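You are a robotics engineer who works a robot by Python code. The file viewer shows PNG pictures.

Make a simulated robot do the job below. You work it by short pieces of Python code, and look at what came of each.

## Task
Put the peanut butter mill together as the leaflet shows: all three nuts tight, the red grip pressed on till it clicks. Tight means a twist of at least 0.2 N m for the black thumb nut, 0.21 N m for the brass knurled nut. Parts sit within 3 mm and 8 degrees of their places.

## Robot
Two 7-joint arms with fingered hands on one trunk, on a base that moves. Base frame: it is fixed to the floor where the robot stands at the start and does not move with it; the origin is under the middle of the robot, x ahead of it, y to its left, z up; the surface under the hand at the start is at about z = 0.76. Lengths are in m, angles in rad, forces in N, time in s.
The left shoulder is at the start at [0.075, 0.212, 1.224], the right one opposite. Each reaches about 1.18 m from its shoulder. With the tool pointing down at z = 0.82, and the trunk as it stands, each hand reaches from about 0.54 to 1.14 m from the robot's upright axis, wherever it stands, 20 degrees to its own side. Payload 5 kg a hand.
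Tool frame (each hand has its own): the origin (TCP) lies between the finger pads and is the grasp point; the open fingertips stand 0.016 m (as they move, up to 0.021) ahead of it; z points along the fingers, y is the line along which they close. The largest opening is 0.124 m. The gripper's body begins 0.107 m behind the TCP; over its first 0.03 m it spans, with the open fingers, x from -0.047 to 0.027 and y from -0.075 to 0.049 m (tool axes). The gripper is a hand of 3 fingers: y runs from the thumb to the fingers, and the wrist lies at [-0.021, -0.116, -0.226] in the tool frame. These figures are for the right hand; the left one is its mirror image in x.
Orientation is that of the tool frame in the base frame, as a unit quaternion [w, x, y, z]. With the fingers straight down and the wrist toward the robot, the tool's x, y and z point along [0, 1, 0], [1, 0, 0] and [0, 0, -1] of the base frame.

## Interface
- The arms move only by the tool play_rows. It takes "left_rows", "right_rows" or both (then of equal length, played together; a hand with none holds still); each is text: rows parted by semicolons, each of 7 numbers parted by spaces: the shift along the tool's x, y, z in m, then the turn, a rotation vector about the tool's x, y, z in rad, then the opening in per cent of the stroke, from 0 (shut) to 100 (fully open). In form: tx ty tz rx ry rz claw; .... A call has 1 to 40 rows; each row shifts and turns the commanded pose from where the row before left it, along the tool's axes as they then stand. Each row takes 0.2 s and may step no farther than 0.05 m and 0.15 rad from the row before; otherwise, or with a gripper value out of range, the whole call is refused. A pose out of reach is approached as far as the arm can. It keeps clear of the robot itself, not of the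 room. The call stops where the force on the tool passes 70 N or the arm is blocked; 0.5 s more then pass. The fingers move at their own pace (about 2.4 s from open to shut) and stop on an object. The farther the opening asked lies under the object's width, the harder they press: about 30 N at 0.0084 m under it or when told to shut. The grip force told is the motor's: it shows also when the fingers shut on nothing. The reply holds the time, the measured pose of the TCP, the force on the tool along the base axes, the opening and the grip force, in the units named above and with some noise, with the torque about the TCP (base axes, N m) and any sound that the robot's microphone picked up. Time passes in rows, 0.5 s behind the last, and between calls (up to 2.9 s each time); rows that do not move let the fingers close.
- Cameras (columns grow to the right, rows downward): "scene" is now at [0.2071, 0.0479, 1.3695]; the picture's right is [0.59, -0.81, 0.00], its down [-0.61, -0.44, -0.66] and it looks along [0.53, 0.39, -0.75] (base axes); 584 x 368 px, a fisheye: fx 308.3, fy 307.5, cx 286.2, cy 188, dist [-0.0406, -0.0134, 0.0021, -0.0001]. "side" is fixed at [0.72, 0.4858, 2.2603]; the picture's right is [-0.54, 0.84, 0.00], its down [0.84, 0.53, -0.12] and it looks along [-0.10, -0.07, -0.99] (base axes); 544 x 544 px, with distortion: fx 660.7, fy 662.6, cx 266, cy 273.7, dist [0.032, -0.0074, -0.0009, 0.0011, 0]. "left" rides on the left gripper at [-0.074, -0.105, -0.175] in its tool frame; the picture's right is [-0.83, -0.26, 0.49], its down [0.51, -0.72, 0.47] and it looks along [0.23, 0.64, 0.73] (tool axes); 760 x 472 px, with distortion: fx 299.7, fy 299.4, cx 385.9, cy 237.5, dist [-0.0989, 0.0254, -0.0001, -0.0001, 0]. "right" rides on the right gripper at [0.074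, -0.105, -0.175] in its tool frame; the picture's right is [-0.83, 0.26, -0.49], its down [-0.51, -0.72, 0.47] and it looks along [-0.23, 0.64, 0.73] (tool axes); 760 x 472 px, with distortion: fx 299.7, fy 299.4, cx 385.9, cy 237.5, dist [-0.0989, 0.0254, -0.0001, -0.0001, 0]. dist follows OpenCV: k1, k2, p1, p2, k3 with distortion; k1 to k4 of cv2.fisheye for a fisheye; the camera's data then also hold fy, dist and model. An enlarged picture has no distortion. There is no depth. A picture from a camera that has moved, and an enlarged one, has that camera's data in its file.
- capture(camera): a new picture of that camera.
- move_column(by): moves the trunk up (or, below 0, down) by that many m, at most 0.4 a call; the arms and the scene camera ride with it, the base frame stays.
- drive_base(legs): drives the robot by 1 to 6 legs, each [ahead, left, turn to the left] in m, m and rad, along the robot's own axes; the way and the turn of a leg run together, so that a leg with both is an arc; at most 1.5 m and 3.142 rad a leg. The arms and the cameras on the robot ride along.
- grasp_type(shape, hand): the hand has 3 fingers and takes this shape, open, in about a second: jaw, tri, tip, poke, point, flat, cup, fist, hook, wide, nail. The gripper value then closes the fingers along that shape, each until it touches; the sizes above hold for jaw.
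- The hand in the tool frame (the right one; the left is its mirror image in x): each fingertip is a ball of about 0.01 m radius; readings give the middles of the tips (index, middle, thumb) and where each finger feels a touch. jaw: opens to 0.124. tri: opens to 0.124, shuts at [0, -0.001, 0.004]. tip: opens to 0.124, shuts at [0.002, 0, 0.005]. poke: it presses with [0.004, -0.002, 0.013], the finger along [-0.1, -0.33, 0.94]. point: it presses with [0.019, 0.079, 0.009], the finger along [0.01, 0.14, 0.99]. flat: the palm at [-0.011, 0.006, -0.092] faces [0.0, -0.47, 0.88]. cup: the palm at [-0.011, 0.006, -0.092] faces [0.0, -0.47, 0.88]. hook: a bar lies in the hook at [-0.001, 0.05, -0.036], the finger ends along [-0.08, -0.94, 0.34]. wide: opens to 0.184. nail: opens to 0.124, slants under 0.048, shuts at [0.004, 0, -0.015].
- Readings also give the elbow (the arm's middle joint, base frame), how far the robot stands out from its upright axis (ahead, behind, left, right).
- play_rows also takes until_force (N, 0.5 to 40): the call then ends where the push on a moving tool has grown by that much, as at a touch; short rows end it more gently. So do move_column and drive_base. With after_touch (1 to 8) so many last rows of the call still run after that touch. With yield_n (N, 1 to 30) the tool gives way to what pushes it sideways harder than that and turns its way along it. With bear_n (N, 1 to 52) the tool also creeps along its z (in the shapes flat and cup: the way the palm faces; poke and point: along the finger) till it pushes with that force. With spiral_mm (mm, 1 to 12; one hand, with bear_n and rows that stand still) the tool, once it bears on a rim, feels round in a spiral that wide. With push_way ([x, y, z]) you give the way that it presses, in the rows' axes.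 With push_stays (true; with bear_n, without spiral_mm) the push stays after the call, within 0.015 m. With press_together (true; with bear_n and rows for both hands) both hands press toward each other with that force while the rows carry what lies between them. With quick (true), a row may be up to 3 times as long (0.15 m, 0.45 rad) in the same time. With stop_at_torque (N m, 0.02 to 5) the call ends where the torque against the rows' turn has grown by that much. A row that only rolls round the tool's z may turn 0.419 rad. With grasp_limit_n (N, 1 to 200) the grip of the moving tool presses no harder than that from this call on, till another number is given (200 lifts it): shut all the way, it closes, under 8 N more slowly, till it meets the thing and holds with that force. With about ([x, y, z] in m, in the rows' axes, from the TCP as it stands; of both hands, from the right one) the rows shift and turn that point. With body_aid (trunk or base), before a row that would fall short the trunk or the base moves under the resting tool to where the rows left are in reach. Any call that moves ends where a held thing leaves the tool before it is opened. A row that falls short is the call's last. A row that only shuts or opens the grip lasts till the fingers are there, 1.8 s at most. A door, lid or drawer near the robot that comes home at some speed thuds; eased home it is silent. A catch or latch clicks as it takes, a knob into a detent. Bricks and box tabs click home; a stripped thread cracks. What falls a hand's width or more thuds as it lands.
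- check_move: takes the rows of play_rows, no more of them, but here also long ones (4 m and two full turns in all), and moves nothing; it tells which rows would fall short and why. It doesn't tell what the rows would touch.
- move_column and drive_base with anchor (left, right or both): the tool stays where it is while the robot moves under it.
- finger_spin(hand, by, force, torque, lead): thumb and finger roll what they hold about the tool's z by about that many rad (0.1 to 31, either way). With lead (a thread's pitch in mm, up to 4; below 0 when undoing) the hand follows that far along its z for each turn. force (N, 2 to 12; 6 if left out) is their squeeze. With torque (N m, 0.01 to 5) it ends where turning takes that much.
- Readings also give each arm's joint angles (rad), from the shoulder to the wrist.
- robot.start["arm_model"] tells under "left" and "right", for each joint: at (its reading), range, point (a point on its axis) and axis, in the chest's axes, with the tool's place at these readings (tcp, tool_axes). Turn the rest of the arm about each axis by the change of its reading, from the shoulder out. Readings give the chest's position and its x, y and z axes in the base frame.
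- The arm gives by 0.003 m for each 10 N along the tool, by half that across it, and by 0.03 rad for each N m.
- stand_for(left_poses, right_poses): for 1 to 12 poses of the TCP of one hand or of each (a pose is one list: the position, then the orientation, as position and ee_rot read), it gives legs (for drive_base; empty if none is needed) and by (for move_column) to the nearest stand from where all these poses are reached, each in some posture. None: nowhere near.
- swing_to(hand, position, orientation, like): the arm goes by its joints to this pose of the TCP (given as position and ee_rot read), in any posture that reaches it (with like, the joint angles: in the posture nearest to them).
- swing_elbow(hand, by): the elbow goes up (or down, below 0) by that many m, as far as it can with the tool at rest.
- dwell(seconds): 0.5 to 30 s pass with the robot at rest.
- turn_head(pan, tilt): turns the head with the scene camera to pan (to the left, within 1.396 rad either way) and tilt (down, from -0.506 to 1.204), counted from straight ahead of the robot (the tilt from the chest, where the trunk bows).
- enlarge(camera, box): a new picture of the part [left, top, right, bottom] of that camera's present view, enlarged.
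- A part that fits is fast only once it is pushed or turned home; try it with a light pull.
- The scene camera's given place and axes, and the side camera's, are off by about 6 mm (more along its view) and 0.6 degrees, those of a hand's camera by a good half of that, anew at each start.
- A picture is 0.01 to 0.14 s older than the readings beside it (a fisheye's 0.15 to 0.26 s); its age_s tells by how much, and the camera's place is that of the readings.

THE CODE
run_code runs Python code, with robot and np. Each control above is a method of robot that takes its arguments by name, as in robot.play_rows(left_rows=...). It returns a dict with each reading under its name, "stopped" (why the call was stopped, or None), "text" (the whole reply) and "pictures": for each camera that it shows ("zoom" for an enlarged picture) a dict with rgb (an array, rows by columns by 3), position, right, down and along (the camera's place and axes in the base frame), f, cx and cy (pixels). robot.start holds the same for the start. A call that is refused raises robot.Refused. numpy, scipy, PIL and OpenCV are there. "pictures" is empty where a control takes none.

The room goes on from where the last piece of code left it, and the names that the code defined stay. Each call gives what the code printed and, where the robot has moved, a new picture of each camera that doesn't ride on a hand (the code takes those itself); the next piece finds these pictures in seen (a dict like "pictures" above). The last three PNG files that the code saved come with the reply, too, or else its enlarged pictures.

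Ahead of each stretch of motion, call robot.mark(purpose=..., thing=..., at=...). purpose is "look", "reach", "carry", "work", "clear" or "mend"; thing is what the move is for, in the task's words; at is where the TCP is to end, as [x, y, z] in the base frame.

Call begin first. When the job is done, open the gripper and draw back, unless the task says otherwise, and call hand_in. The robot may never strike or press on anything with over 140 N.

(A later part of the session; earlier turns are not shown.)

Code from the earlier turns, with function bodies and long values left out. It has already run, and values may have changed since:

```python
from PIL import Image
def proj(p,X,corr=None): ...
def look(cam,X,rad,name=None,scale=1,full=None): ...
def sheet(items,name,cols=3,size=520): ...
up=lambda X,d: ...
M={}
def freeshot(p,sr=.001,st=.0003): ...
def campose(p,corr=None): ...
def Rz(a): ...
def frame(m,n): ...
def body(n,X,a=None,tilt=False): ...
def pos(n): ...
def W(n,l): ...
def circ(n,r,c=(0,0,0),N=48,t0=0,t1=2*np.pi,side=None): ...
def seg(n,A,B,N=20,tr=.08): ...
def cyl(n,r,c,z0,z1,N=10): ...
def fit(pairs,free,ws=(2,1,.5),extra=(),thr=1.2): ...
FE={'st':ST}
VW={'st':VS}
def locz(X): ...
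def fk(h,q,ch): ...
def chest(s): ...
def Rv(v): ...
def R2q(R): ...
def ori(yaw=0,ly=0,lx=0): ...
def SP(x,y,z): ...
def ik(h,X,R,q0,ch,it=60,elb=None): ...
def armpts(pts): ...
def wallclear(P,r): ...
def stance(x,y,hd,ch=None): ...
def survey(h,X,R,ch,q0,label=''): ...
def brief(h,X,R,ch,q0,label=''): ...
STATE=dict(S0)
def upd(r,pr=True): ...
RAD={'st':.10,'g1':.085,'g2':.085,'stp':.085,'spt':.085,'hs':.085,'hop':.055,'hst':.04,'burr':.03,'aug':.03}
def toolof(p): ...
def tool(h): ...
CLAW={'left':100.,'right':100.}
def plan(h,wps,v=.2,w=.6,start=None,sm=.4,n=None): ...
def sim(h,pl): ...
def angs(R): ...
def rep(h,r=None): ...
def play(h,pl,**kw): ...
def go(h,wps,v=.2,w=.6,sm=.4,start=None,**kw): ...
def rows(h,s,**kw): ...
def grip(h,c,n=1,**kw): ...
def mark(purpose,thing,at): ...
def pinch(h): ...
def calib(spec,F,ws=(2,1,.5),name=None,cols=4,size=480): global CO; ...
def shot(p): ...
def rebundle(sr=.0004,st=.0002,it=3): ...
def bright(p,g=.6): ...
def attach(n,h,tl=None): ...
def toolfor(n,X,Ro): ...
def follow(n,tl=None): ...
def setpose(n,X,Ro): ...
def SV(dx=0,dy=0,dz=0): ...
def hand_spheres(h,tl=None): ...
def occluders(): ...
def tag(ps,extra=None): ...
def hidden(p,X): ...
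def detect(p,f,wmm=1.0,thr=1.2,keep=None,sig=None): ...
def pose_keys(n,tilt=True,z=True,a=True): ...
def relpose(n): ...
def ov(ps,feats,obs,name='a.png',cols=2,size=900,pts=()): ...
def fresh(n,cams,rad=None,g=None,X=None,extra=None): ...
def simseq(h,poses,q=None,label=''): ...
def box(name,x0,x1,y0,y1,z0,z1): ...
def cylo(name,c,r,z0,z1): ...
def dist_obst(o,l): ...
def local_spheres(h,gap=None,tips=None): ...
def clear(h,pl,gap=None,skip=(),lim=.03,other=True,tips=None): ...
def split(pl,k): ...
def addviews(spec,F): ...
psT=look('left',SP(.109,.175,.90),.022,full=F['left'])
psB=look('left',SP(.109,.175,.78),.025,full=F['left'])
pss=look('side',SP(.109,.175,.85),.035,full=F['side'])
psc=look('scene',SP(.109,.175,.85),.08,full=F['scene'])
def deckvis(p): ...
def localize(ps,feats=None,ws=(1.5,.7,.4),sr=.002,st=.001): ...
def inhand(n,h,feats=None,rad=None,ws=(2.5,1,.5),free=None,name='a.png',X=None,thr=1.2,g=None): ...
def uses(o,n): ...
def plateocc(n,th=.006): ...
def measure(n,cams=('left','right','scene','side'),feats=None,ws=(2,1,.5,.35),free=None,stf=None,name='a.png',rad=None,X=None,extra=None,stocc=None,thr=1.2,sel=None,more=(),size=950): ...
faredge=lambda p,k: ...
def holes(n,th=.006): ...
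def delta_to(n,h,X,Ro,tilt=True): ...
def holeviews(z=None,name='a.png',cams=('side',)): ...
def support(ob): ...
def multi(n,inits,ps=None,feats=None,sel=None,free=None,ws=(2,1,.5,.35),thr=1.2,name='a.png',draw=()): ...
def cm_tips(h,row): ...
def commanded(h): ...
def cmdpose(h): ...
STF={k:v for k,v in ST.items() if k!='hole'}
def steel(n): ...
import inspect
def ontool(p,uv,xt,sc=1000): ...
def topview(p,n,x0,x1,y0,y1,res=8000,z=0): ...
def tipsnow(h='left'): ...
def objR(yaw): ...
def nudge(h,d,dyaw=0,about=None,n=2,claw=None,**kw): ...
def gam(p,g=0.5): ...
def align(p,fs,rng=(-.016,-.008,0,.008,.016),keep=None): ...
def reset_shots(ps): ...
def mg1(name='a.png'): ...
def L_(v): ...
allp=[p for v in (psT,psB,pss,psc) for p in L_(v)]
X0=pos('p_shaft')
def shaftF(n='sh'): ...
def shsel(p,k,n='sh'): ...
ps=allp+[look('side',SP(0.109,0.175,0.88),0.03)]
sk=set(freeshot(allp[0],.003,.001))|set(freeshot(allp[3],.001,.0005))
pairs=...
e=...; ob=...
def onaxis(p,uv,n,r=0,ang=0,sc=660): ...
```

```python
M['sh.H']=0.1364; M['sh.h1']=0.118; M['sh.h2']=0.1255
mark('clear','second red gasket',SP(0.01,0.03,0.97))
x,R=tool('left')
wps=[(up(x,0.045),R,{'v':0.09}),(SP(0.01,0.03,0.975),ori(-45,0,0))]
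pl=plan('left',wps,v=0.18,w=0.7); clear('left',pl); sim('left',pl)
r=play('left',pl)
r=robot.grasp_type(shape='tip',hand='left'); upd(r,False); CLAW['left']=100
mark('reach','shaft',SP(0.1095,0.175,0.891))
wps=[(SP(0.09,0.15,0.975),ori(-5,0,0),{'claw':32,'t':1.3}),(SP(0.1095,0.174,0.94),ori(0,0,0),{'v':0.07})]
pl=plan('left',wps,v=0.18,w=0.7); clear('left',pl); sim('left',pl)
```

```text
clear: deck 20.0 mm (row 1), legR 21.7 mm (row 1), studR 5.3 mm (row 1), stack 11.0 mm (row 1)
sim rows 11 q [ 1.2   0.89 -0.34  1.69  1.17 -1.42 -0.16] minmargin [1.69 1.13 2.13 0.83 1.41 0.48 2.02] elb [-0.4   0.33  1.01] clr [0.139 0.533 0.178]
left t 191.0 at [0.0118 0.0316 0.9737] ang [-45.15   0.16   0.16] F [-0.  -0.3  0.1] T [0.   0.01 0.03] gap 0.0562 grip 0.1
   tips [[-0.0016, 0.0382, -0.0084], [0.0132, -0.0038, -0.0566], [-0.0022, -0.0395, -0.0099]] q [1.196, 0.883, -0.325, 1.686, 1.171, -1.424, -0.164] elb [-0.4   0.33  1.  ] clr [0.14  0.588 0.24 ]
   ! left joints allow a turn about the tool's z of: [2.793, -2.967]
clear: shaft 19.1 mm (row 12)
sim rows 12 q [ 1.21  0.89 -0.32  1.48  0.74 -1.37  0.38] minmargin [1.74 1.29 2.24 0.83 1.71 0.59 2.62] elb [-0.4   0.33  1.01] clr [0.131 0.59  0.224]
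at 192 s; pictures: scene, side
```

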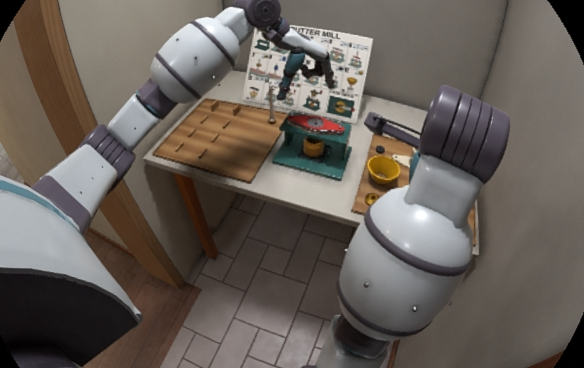

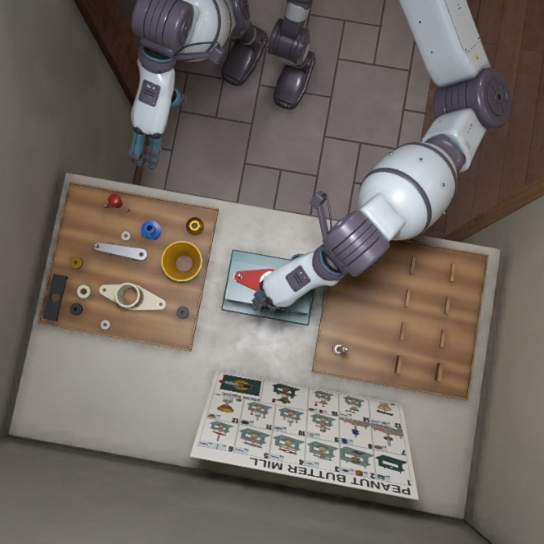

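```python
wps=[(SP(0.09,0.155,0.97),ori(-5,0,0),{'claw':30,'t':1.3}),(SP(0.1095,0.177,0.945),ori(0,0,0),{'v':0.07}),(SP(0.1095,0.177,0.905),ori(0,0,0),{'v':0.06})]
r=go('left',wps,v=0.18,w=0.7)
def inhand2(n,h,sel=None,free=None,rad=None,X=None,ws=(2.5,1,.5),name='a.png',thr=1.2,keep=None):
    old={k:M[k] for k in M if k.startswith(n+'.')}
    ps=fresh(n,[h],rad,X=X); p=ps[0]; p['shot']='none'; fs=[f for k,f in FE[n].items() if sel is None or sel(p,k)]
    ob,e=fit([(p,f) for f in fs],free or pose_keys(n,False),ws,thr=thr); Ro,o=frame(M,n); x,R=toolof(p)
    if name: ov(ps,fs,ob,name,1,1000,[x+R@t for t in STATE[h+'_fingertips']])
    print(n,'res %.2f'%e,'seen at',locz(o),'in tool',R.T@(o-x),'yaw to tool %.2f'%(np.degrees(M.get(n+'.a',0)-M['st.a'])-angs(R)[0]))
    M.update(old); return o,Ro
o,Ro=inhand2('sh','left',shsel,free=lambda k:k in('sh.x','sh.y','sh.z'),X=W('sh',[0,0,0.08]),rad=0.06)
ob=measure('g1',cams=('right','scene','side'),ws=(1.5,.8,.4),stf=STF,rad=0.09,name=None)
```

```text
left t 195.4 at [0.1071 0.1773 0.9054] ang [ 0.43 -0.02 -0.12] F [ 0.9 -0.5  0. ] T [ 0.01 -0.    0.  ] gap 0.039 grip 0.0
   tips [[-0.0009, 0.028, 0.0053], [0.0132, -0.0038, -0.0566], [-0.0001, -0.0283, 0.0031]] q [1.161, 0.887, -0.321, 1.468, 0.721, -1.318, 0.386] elb [-0.41  0.33  1.  ] clr [0.132 0.591 0.204]
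   ! left joints allow a turn about the tool's z of: [1.92, -1.396]
sh res 0.67 seen at [0.1077 0.1749 0.7795] in tool [-0.0025  0.0008  0.1259] yaw to tool 89.83
res 0.59 {'right': [3.0, -2.2, -0.6, -0.8, -2.3, 0.7], 'scene': [-0.3, -0.6, 0.1, 0.5, -0.3, 0.6], 'side': [-0.0, -0.0, -0.0, -0.0, 0.0, -0.2]}
g1 at [0.0001 0.0006 0.8849] yaw 0.14 top leans (x,y) deg [-0.13  0.09]
at 195 s; pictures: scene, side, a.png
```

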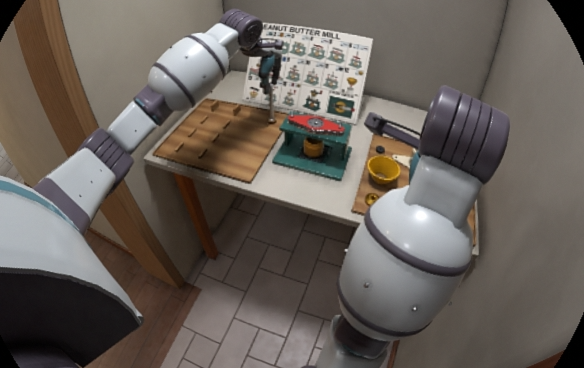

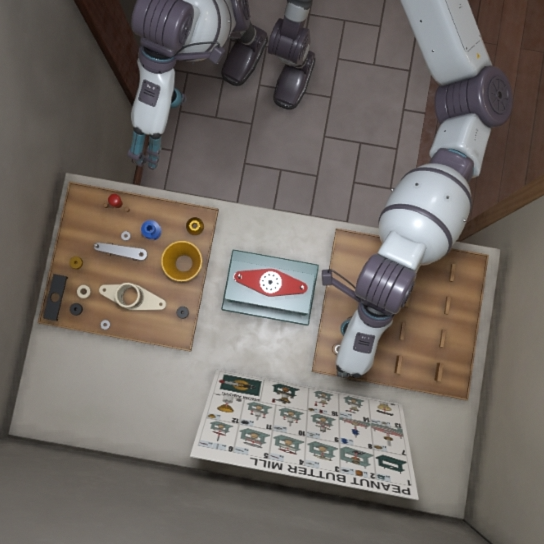

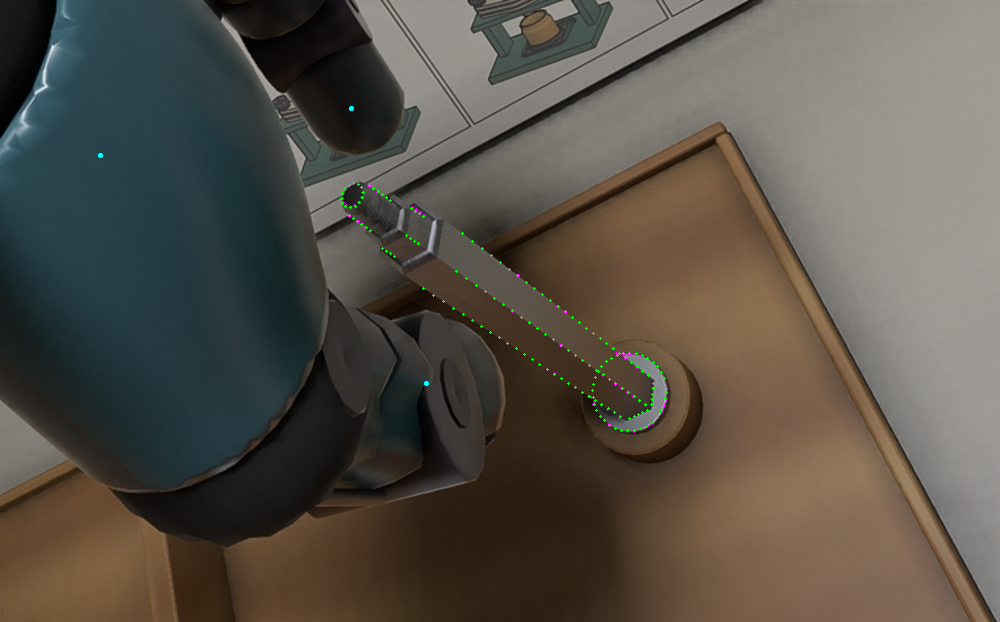

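```python
setpose('sh',o,Ro)
r=rows('left','-0.0007 0.0003 0.005 0 0 0 24;-0.0004 0.0002 0.005 0 0 0 18;0 0 0.004 0 0 0 16;0 0 0 0 0 0 16')
r=rows('left','0 0 0 0 0 0 0;0 0 0 0 0 0 0',grasp_limit_n=14)
o,Ro=inhand2('sh','left',shsel,free=pose_keys('sh'),X=W('sh',[0,0,0.08]),rad=0.06)
setpose('sh',o,Ro); relpose('sh')
```

```text
left t 196.7 at [0.108  0.1759 0.8916] ang [ 0.24 -0.01  0.1 ] F [ 0.8  0.1 -0.8] T [-0.01 -0.01 -0.01] gap 0.0253 grip 5.3
   tips [[-0.0021, 0.0186, 0.0036], [0.0128, -0.0039, -0.0583], [-0.0012, -0.0197, 0.0035]] q [1.143, 0.881, -0.321, 1.464, 0.714, -1.297, 0.389] elb [-0.41  0.33  0.99] clr [0.134 0.591 0.195]
   ! left joints allow a turn about the tool's z of: [1.92, -1.396]
left t 198.5 at [0.1074 0.1767 0.8907] ang [0.24 0.03 0.06] F [-0.3  0.8 -0.4] T [-0.01 -0.05  0.01] gap 0.0082 grip 13.8
   tips [[-0.0024, 0.0132, 0.0053], [0.0122, -0.0048, -0.0663], [0.0001, -0.0141, 0.0027]] q [1.141, 0.881, -0.319, 1.464, 0.714, -1.297, 0.389] elb [-0.41  0.33  0.99] clr [0.134 0.591 0.195]
   ! left_mean force: [0.16, 0.07, 0.1]
   ! left_touch: [[-0.002, 0.006, 0.0044], -, [-0.0003, -0.0059, 0.0031]]
   ! right_mean force: [0.04, -0.1, -0.03]
   ! left joints allow a turn about the tool's z of: [1.92, -1.396]
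sh res 0.58 seen at [0.1079 0.1743 0.7814] in tool [-0.0024  0.0003  0.1092] yaw to tool 84.62
sh at [0.1079 0.1743 0.7814] yaw 84.86 top leans (x,y) deg [-0.56 -0.05]
at 198 s; pictures: scene, side, a.png
```

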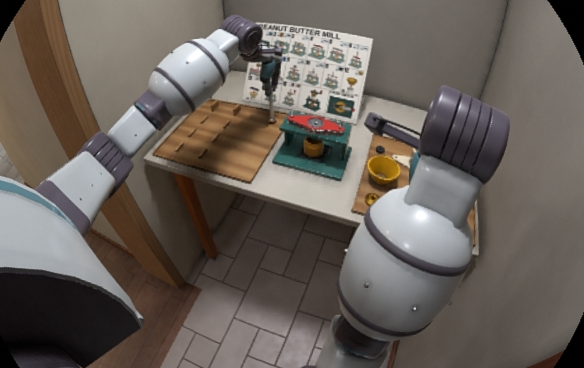

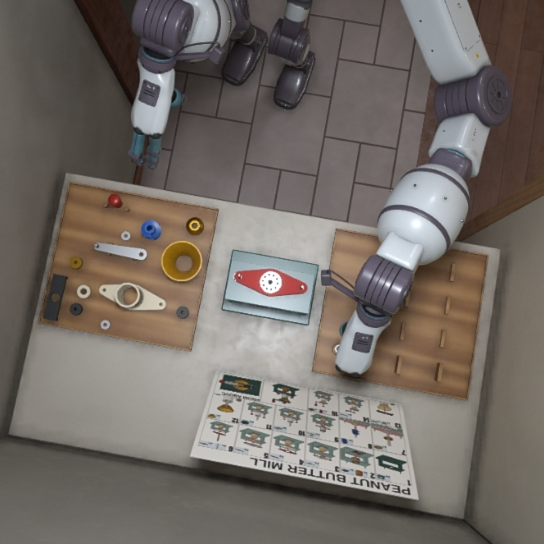

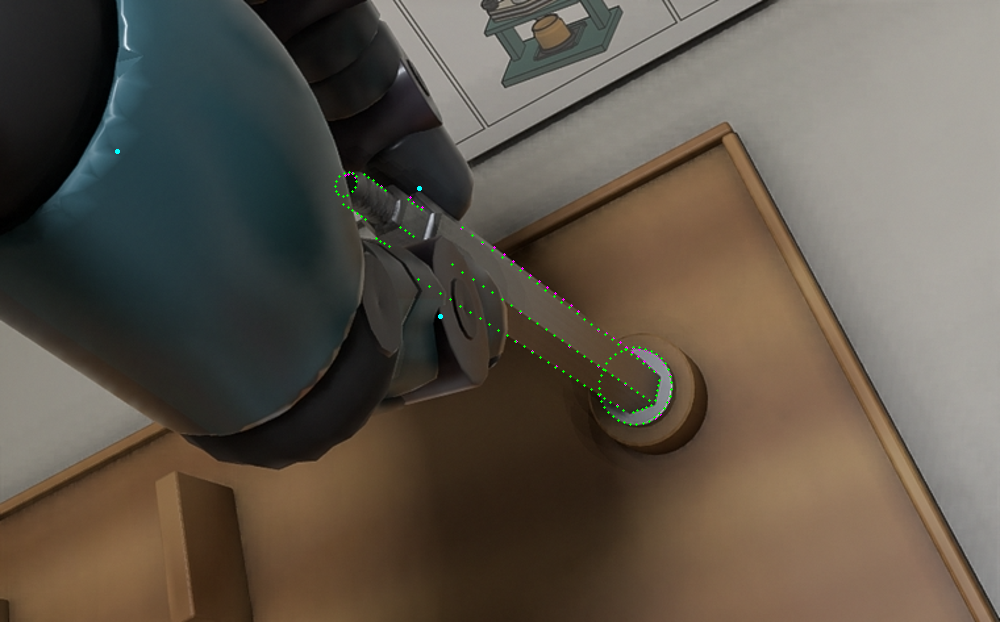

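```python
setpose('sh',SP(0.1085,0.1748,0.7784),objR(86)); attach('sh','left')
x,R=tool('left')
mark('carry','shaft',SP(0,0.002,0.997))
r=go('left',[(up(x,0.018),R,{'v':0.03}),(up(x,0.05),R,{'v':0.08})])
follow('sh')
Xc=W('sh',[0,0,-0.003])
ps=[look('scene',Xc,0.03),look('right',Xc,0.025),look('left',Xc,0.025)]; tag([p for p in ps if p])
ov([p for p in ps if p],list(FE['sh'].values()),[],'a.png',3,660)
```

```text
left t 200.4 at [0.1085 0.1783 0.9409] ang [ 0.23 -0.06  0.03] F [ 0.6  0.4 -1.1] T [ 0.01 -0.01  0.02] gap 0.0081 grip 13.7
   tips [[-0.0024, 0.0132, 0.0053], [0.0134, -0.0025, -0.0708], [0.0008, -0.0142, 0.003]] q [1.203, 0.895, -0.312, 1.484, 0.735, -1.372, 0.38] elb [-0.4   0.33  1.01] clr [0.132 0.591 0.226]
   ! left_touch: [[-0.0022, 0.0055, 0.005], -, [0.0, -0.0056, 0.0023]]
   ! left joints allow a turn about the tool's z of: [1.92, -1.222]
at 200 s; pictures: scene, side, a.png
```

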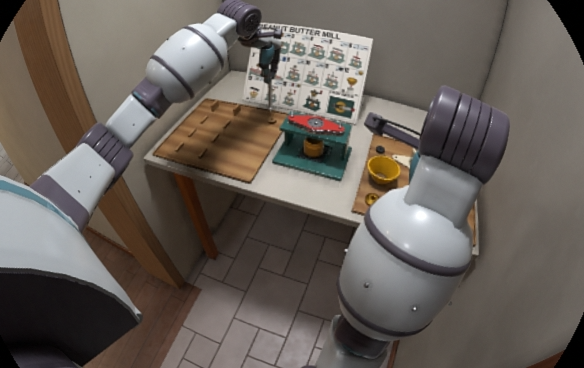

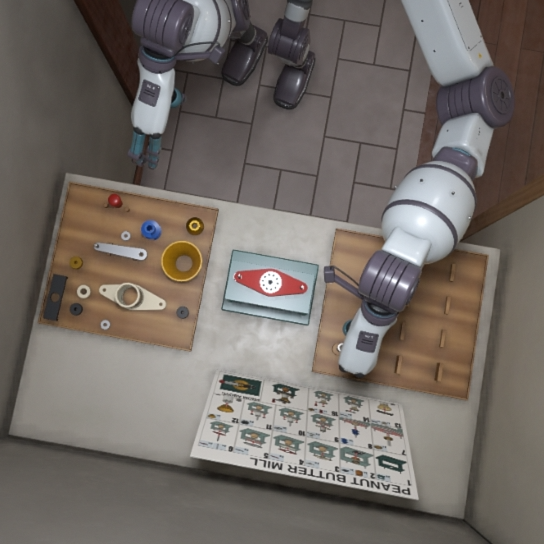

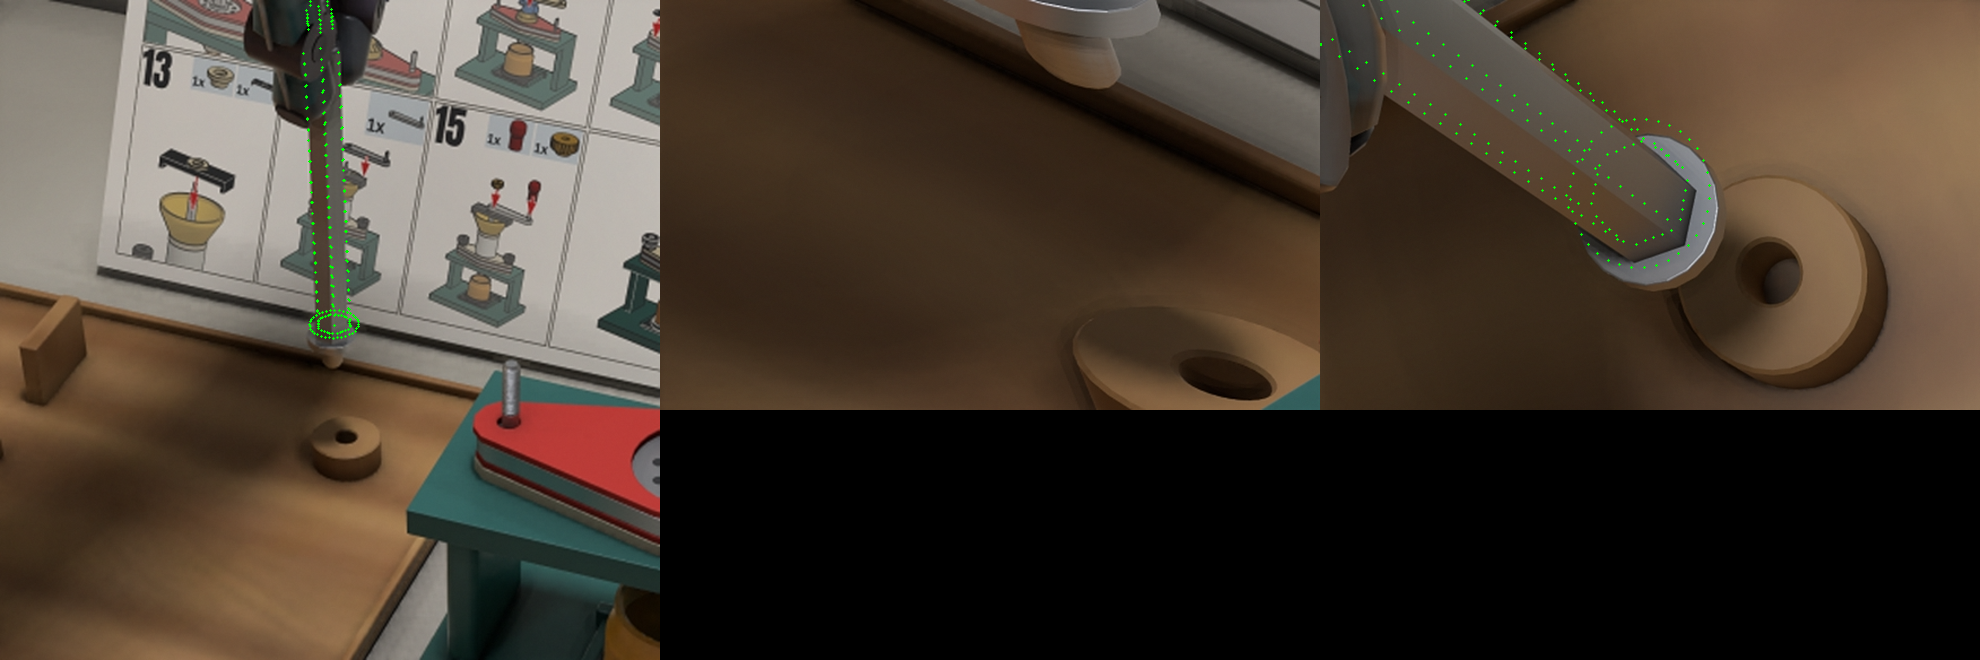

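```python
M.update({'sh.pr':0.004,'sh.pl':0.011,'sh.ct':0.0025})
FE['sh']['pil']=cyl('sh','sh.pr',(0,0),-0.009,-0.005,5)
x,R=tool('left'); Ro,o=frame(M,'sh'); piv=W('sh',[0,0,0.108]); dR=Rv(Rz(M['st.a'])@np.radians([0,1.6,0]))
setpose('sh',piv+dR@(o-piv),dR@Ro)
ps=fresh('sh',['left','scene'],0.07,X=W('sh',[0,0,0.05]))+tag([look('right',W('sh',[0,0,-0.003]),0.025)]); 
ps[-1]['shot']='rtmp'; freeshot(ps[-1],.003,.001); reset_shots(ps[-1:])
pairs=[(p,f) for p in ps for k,f in FE['sh'].items() if shsel(p,k) and k[0] not in 'wt' and not(k=='pil' and p['cam']=='left')]
ob,e=fit(pairs,pose_keys('sh'),(2,1,.5)); print(e); relpose('sh'); attach('sh','left')
ov(ps,list(FE['sh'].values()),ob,'a.png',3,660)
```

```text
0.9005471240198267
sh at [0.1088 0.1775 0.8249] yaw 84.10 top leans (x,y) deg [-1.46 -1.53]
at 200 s; pictures: a.png
```

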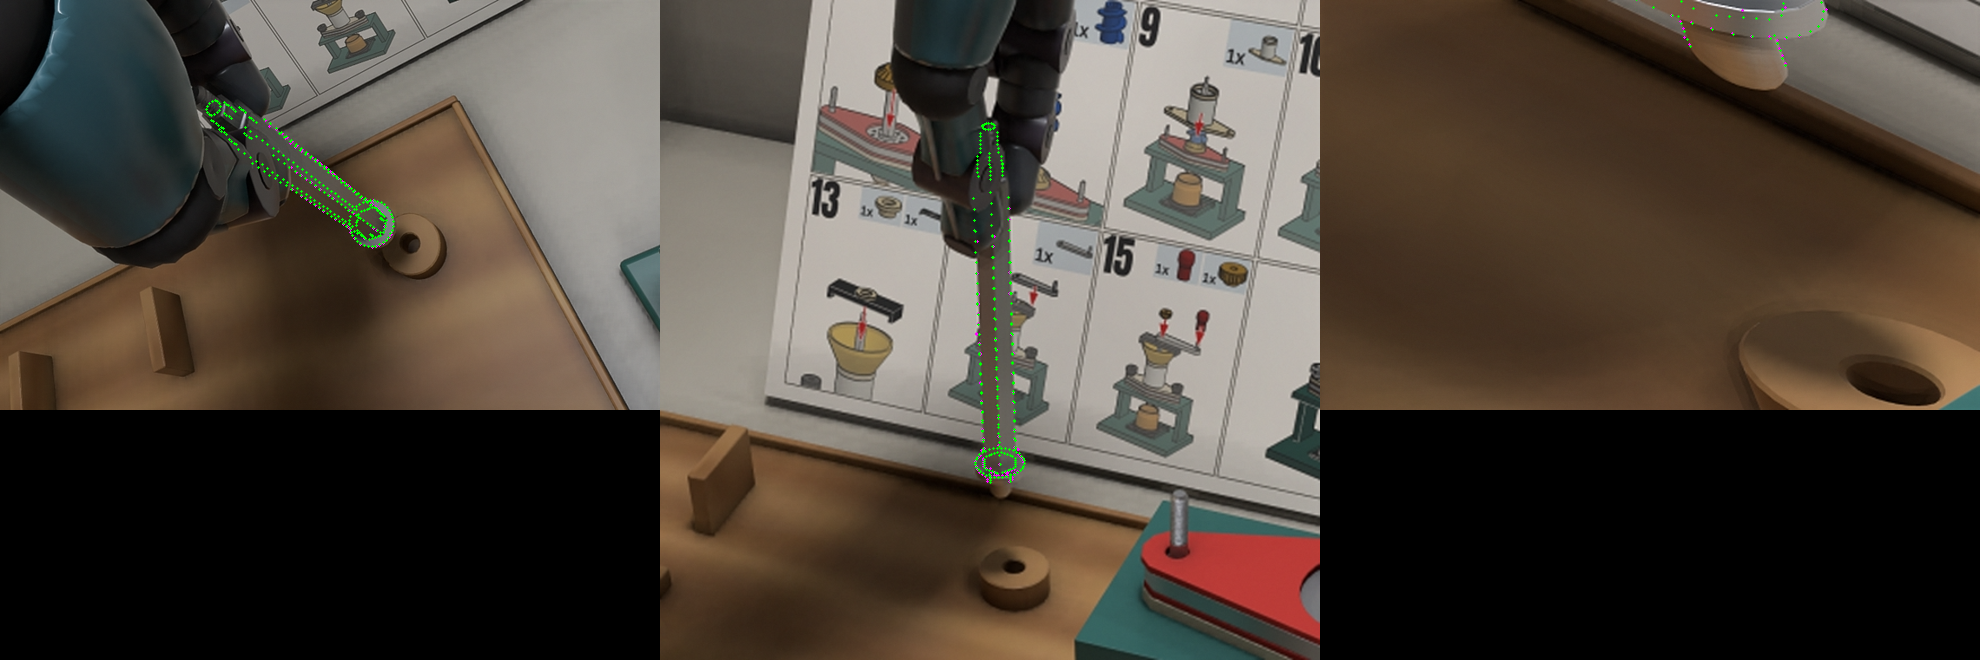

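```python
x,R=tool('left'); R0=ori(0,0,0)
wps=[(SP(0.10,0.165,1.02),R0),(SP(0.05,0.07,1.045),R0),(SP(-0.001,0.0015,1.04),R0),(SP(-0.001,0.0015,1.022),R0,{'v':0.03})]
pl=plan('left',wps,v=0.13,w=0.5); clear('left',pl); sim('left',pl)
r=play('left',pl); follow('sh'); relpose('sh')
Xc=W('sh',[0,0,-0.01])
ps=[look('scene',Xc,0.04),look('right',Xc,0.03),look('left',Xc,0.035),look('side',Xc,0.035)]; ps=tag([p for p in ps if p])
ov(ps,list(FE['sh'].values()),[],'a.png',2,950)
```

```text
clear: shaft 16.2 mm (row 1)
sim rows 16 q [ 1.28  0.8  -0.4   1.88  0.65 -1.73  0.7 ] minmargin [1.64 1.2  2.16 0.63 2.11 0.26 2.3 ] elb [-0.37  0.29  1.  ] clr [0.133 0.481 0.229]
left t 203.7 at [-0.0027 -0.0004  1.0198] ang [-0.2  -0.03 -0.57] F [ 0.6 -0.7 -1.2] T [-0.03  0.03  0.01] gap 0.008 grip 14.7
   tips [[-0.0024, 0.0132, 0.0053], [0.0134, -0.0025, -0.0708], [0.0001, -0.0143, 0.0026]] q [1.286, 0.803, -0.414, 1.885, 0.665, -1.733, 0.707] elb [-0.37  0.29  1.01] clr [0.165 0.48  0.244]
   ! left_touch: [[-0.0018, 0.0058, 0.0049], -, [-0.0011, -0.0059, 0.0022]]
   ! left joints allow a turn about the tool's z of: [3.665, -2.269]
sh at [-0.0035 -0.0013  0.9038] yaw 83.66 top leans (x,y) deg [-0.88 -1.49]
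at 204 s; pictures: scene, side, a.png
```

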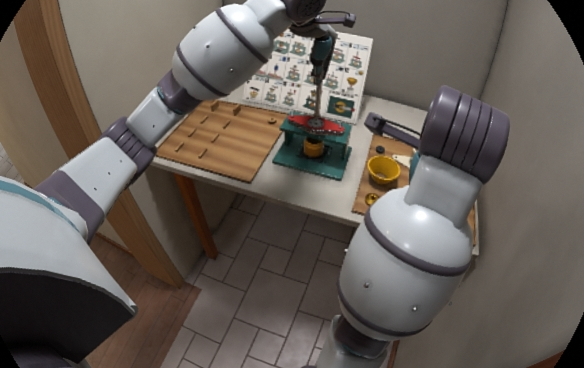

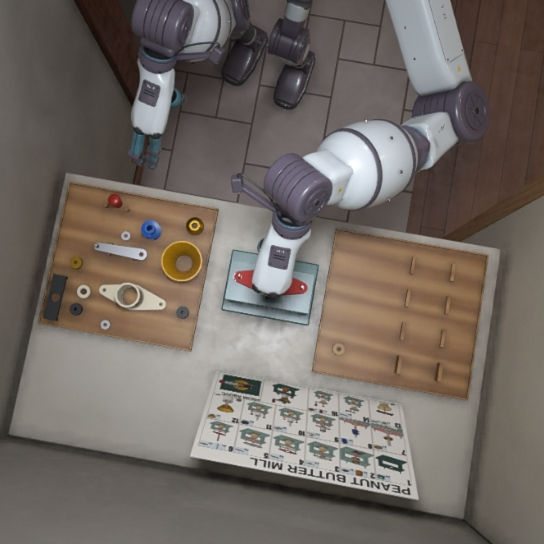

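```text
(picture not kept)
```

```python
Ro,o=frame(M,'sh'); setpose('sh',o+SV(-0.0005,-0.001,0.005),Ro)
STS={'C'+k:f for k,f in FE['C'].items() if k[0] in 'p'}; STS['g']=FE['g1']['c']; STS.update({k:STF[k] for k in ('near','L','R')})
def shocc(p):
    R_,o_=frame(M,'sh'); C=(campose(p)[1]-o_)@R_
    def k(uv,X):
        l=(X-o_)@R_; ok=np.ones(len(X),bool)
        for z,rr in [(-0.011,.005),(-0.007,.005),(-0.002,.0105),(0,.0105)]+[(z,.008) for z in np.arange(0.004,0.13,0.004)]:
            t=(z-C[2])/(l[:,2]-C[2]); q=C+(l-C)*t[:,None]; ok&=~((t<1)&(t>0)&(np.hypot(q[:,0],q[:,1])<rr))
        return ok
    return k
selS=lambda p,k: shsel(p,k) and k[0] not in 'wt' and not(k=='pil' and p['cam']=='left')
def msh(name='a.png',ws=(1.5,.8,.5,.35),sel=selS):
    ob=measure('sh',cams=('left','right','scene'),X=W('sh',[0,0,-0.005]),rad=0.04,ws=ws,stf=STS,stocc=shocc,sel=sel,name=name,more=[('scene',W('sh',[0,0,0.05]),0.07)])
    print('pilot tip off hole (mm)',((locz(W('sh',[0,0,-0.011]))-locz(pos('C')))*1000).round(2))
msh(None); msh()
```

```text
res 1.05 {'left': [1.8, -3.4, 3.4, 0.1, -1.0, -0.9], 'right': [2.4, -2.0, 0.5, -1.6, -2.3, 0.6], 'scene': [-1.1, 2.1, -1.9, -1.8, -0.6, -0.2]}
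sh at [-0.0044 -0.0016  0.9085] yaw 85.41 top leans (x,y) deg [ 2.22 -0.28]
pilot tip off hole (mm) [-4.73 -0.97 15.35]
res 0.98 {'left': [2.6, -4.0, 2.9, 0.3, -0.8, -0.9], 'right': [2.1, -1.8, 0.3, -1.5, -2.3, 0.3], 'scene': [-0.9, 1.9, -1.8, -1.7, -0.4, -0.1]}
sh at [-0.0044 -0.0016  0.9086] yaw 85.42 top leans (x,y) deg [ 2.06 -0.33]
pilot tip off hole (mm) [-4.73 -0.97 15.44]
at 204 s; pictures: a.png
```

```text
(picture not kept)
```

```python
Ro,o=frame(M,'sh'); setpose('sh',o+SV(-0.0012,-0.0006,0.003),Ro)
msh(None,ws=(1,.6,.4)); msh(ws=(.6,.4))
ps=VW['sh']
sheet([Image.open('a.png').crop((1300,200,1680,440)),Image.open('a.png').crop((340,150,660,420))],'b.png',2,900)
```

```text
res 0.84 {'left': [2.1, -2.2, 2.4, -0.4, -0.9, -1.0], 'right': [-0.5, -1.8, -0.7, -0.6, -2.9, -1.0], 'scene': [0.7, 1.2, -0.8, -1.3, 0.6, 0.7]}
sh at [-0.0056 -0.0023  0.9121] yaw 85.52 top leans (x,y) deg [ 2.64 -0.04]
pilot tip off hole (mm) [-6.   -1.68 18.96]
res 0.85 {'left': [1.9, -3.7, 3.0, 0.2, -1.0, -0.9], 'right': [-0.6, -2.0, -0.9, -0.4, -2.9, -1.1], 'scene': [0.4, 2.2, -1.5, -2.0, 0.5, 0.4]}
sh at [-0.0048 -0.002   0.9116] yaw 85.44 top leans (x,y) deg [ 2.51 -0.07]
pilot tip off hole (mm) [-5.22 -1.34 18.46]
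at 204 s; pictures: a.png, b.png
```

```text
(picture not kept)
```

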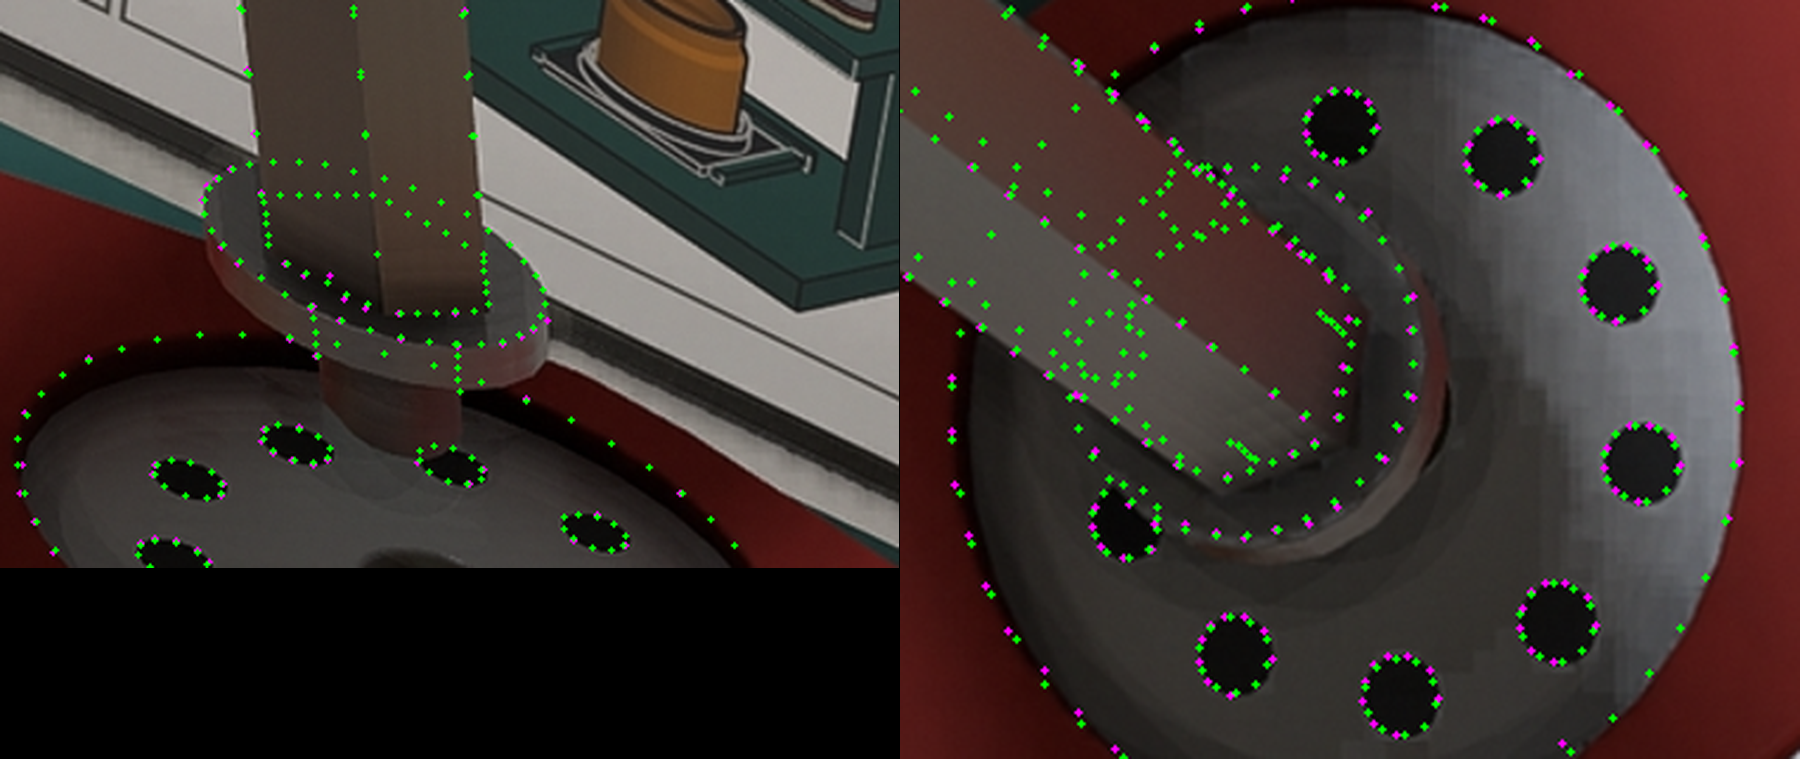

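```python
M['sh.pl']=0.013; FE['sh']['pil']=cyl('sh','sh.pr',(0,0),-0.011,-0.008,4)
Ro,o=frame(M,'sh'); setpose('sh',o+SV(-0.0002,-0.0002,0),Ro); attach('sh','left')
Xt,Rt=toolfor('sh',np.r_[pos('C')[:2],0.8995],objR(85.5))
print(locz(Xt),angs(Rt))
r=go('left',[(up(Xt,0.005),Rt,{'t':0.8}),(Xt,Rt,{'t':0.6})],until_force=2)
follow('sh'); relpose('sh')
def msh(name='a.png',ws=(1.5,.8,.5,.35),sel=selS):
    ob=measure('sh',cams=('left','right','scene'),X=W('sh',[0,0,-0.005]),rad=0.035,ws=ws,stf=STS,stocc=shocc,sel=sel,name=name,more=[('scene',W('sh',[0,0,0.05]),0.07)])
    print('pilot tip off hole (mm)',((locz(W('sh',[0,0,-0.013]))-locz(pos('C')))*1000).round(2))
msh(None); msh(ws=(.6,.4))
```

```text
[-0.0025  0.0013  1.0077] [-0.1398  0.0352  1.9498]
left t 205.9 at [-0.0016  0.0026  1.009 ] ang [-0.29  0.01  2.01] F [ 0.2 -0.3 -1.7] T [ 0.01  0.04 -0.01] gap 0.008 grip 13.7
   tips [[-0.0024, 0.0132, 0.0053], [0.0134, -0.0025, -0.0708], [0.0001, -0.0143, 0.0026]] q [1.241, 0.817, -0.407, 1.911, 0.632, -1.677, 0.719] elb [-0.38  0.3   1.  ] clr [0.16  0.483 0.242]
   ! left_touch: [[-0.0019, 0.006, 0.0056], -, [-0.0007, -0.0062, 0.0033]]
   ! left joints allow a turn about the tool's z of: [3.665, -2.094]
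sh at [0.0009 0.0008 0.9008] yaw 85.35 top leans (x,y) deg [-0.06 -0.03]
res 0.98 {'left': [0.5, 1.3, 0.2, -0.0, -1.1, 0.2], 'right': [4.0, -0.3, 1.1, -1.7, -1.4, -0.0], 'scene': [-0.4, -0.5, -0.0, 0.3, -0.4, 0.7]}
sh at [ 0.0005 -0.0003  0.9005] yaw 85.82 top leans (x,y) deg [-0.54 -0.24]
pilot tip off hole (mm) [0.7  0.34 5.33]
res 0.94 {'left': [0.2, 1.4, 0.8, 0.0, -1.2, 0.5], 'right': [2.5, -0.6, -0.1, -0.8, -1.7, -1.0], 'scene': [0.4, -0.5, 0.1, 0.2, 0.3, 1.1]}
sh at [ 0.0006 -0.0003  0.9002] yaw 85.65 top leans (x,y) deg [-0.43 -0.21]
pilot tip off hole (mm) [0.74 0.32 5.03]
at 206 s; pictures: scene, side, a.png
```

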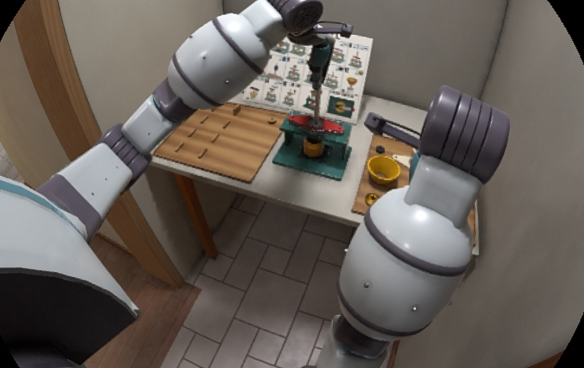

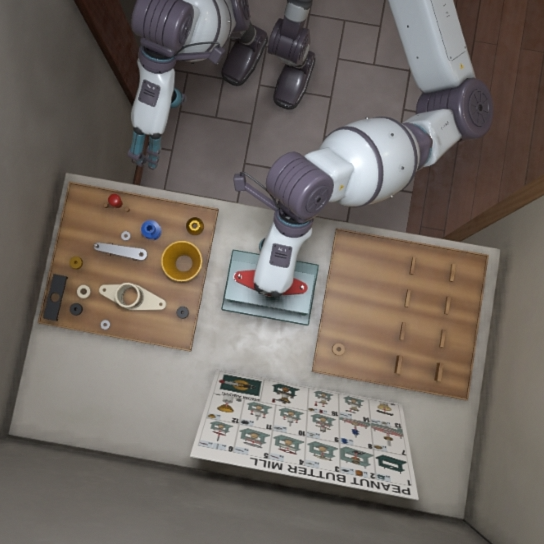

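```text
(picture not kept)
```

```python
attach('sh','left')
rs=nudge('left',(-0.0003,0,-0.003),n=2)+nudge('left',(0,0,-0.016),n=8)
r=rows('left',';'.join(rs),until_force=2.5)
follow('sh'); relpose('sh')
sheet([gam(look('right',SP(0,0,0.89),0.035),.7),gam(look('left',SP(0,0,0.89),0.035),.7)],'b.png',2,900)
```

```text
left t 208.3 at [-0.0011  0.0026  0.9954] ang [-0.19 -0.05  2.15] F [-1.   0.4  0.1] T [-0.01 -0.01  0.  ] gap 0.008 grip 13.8
   tips [[-0.0024, 0.0132, 0.0053], [0.0134, -0.0025, -0.0708], [0.0001, -0.0143, 0.0026]] q [1.216, 0.819, -0.407, 1.911, 0.62, -1.656, 0.721] elb [-0.39  0.3   0.99] clr [0.16  0.483 0.238]
   ! left_touch: [[-0.0019, 0.0057, 0.0051], -, [-0.001, -0.0054, 0.0028]]
   ! left joints allow a turn about the tool's z of: [3.665, -2.094]
   ! stopped in row 10 (left hand): the force on the tool changed by as much as was asked; the commanded pose now lies on the row's line, as far along as the tool got
sh at [ 0.0013 -0.0003  0.8867] yaw 85.75 top leans (x,y) deg [-0.58 -0.26]
at 208 s; pictures: scene, side, b.png
```

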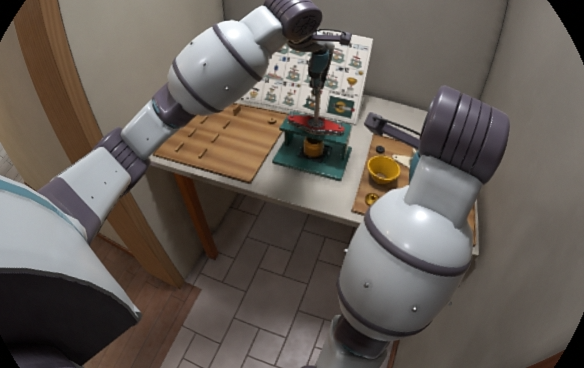

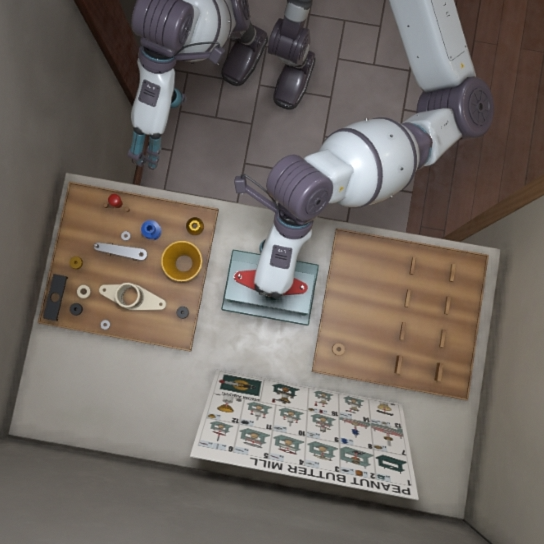

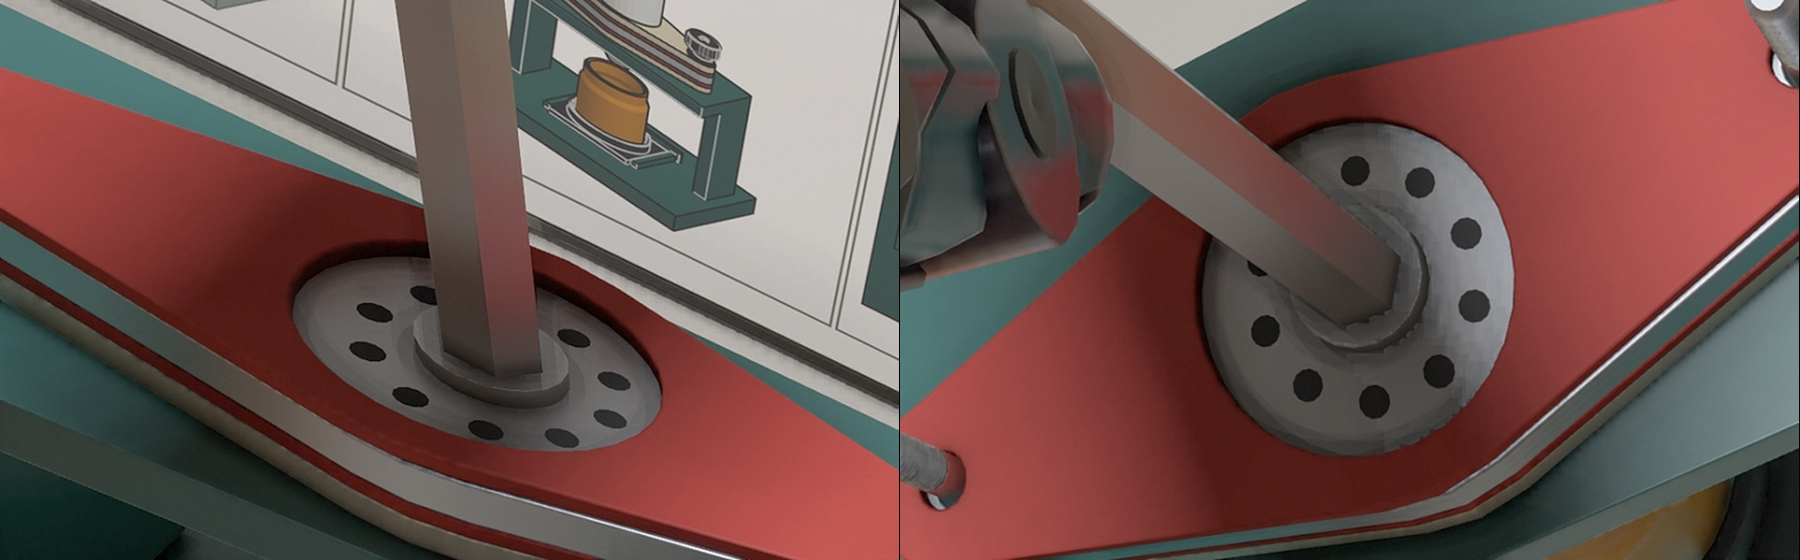

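```python
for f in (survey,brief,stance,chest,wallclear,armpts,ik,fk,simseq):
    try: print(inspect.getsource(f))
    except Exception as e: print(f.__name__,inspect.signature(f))
P_=lambda x,y,z,yaw,ly=0,lx=0:(SP(x,y,z),ori(yaw,ly,lx))
for nm,p_ in [('burr',P_(-0.107,-0.193,0.765,35,30)),('burr top',P_(0,0,1.04,30,30)),('burr seat',P_(0,0,0.885,30,30)),('aug',P_(-0.078,-0.286,0.81,0,25)),('hs',P_(0.077,-0.30,0.82,-10,25)),('hs top',P_(0,0,1.09,-10,25)),('washA',P_(0.148,-0.349,0.762,-30)),('washB',P_(-0.058,-0.344,0.762,-30)),('nutB',P_(0.126,-0.418,0.78,-30)),('bridge',P_(0.108,-0.469,0.78,-90)),('bridge2',P_(0.108,-0.469,0.78,-10)),('bnut',P_(0.023,-0.44,0.78,-30)),('grip',P_(-0.127,-0.377,0.80,-30)),('top',P_(0,0,1.05,-10))]:
    simseq('left',[p_],label=nm)
```

```text
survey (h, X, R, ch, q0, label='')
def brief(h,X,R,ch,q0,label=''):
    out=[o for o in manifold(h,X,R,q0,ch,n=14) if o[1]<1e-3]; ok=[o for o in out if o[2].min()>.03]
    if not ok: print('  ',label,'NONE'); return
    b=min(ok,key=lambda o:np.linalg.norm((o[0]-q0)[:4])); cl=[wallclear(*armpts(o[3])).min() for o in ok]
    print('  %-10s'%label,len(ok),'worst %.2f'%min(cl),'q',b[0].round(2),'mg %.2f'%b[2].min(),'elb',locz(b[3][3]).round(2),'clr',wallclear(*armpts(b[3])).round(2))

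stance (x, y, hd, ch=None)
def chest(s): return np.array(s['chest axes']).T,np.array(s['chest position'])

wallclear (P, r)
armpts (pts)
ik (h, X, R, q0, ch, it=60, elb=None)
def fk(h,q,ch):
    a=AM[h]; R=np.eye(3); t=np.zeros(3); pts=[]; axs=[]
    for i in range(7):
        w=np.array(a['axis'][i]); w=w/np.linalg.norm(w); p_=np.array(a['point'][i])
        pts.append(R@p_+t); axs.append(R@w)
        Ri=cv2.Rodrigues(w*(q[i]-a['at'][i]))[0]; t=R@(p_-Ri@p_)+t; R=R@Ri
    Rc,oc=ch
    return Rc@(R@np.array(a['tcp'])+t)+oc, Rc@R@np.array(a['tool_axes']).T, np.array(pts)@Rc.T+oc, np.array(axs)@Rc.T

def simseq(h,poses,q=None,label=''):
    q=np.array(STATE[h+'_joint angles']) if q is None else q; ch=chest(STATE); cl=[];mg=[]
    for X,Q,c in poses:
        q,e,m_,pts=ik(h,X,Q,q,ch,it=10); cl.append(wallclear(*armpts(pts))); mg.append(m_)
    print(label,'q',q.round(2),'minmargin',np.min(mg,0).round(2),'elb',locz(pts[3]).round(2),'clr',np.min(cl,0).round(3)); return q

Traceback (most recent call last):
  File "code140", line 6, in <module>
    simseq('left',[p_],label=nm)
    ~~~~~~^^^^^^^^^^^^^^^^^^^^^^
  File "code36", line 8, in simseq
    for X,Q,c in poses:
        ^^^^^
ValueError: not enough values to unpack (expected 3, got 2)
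at 208 s; pictures: none, as the robot has not moved
```

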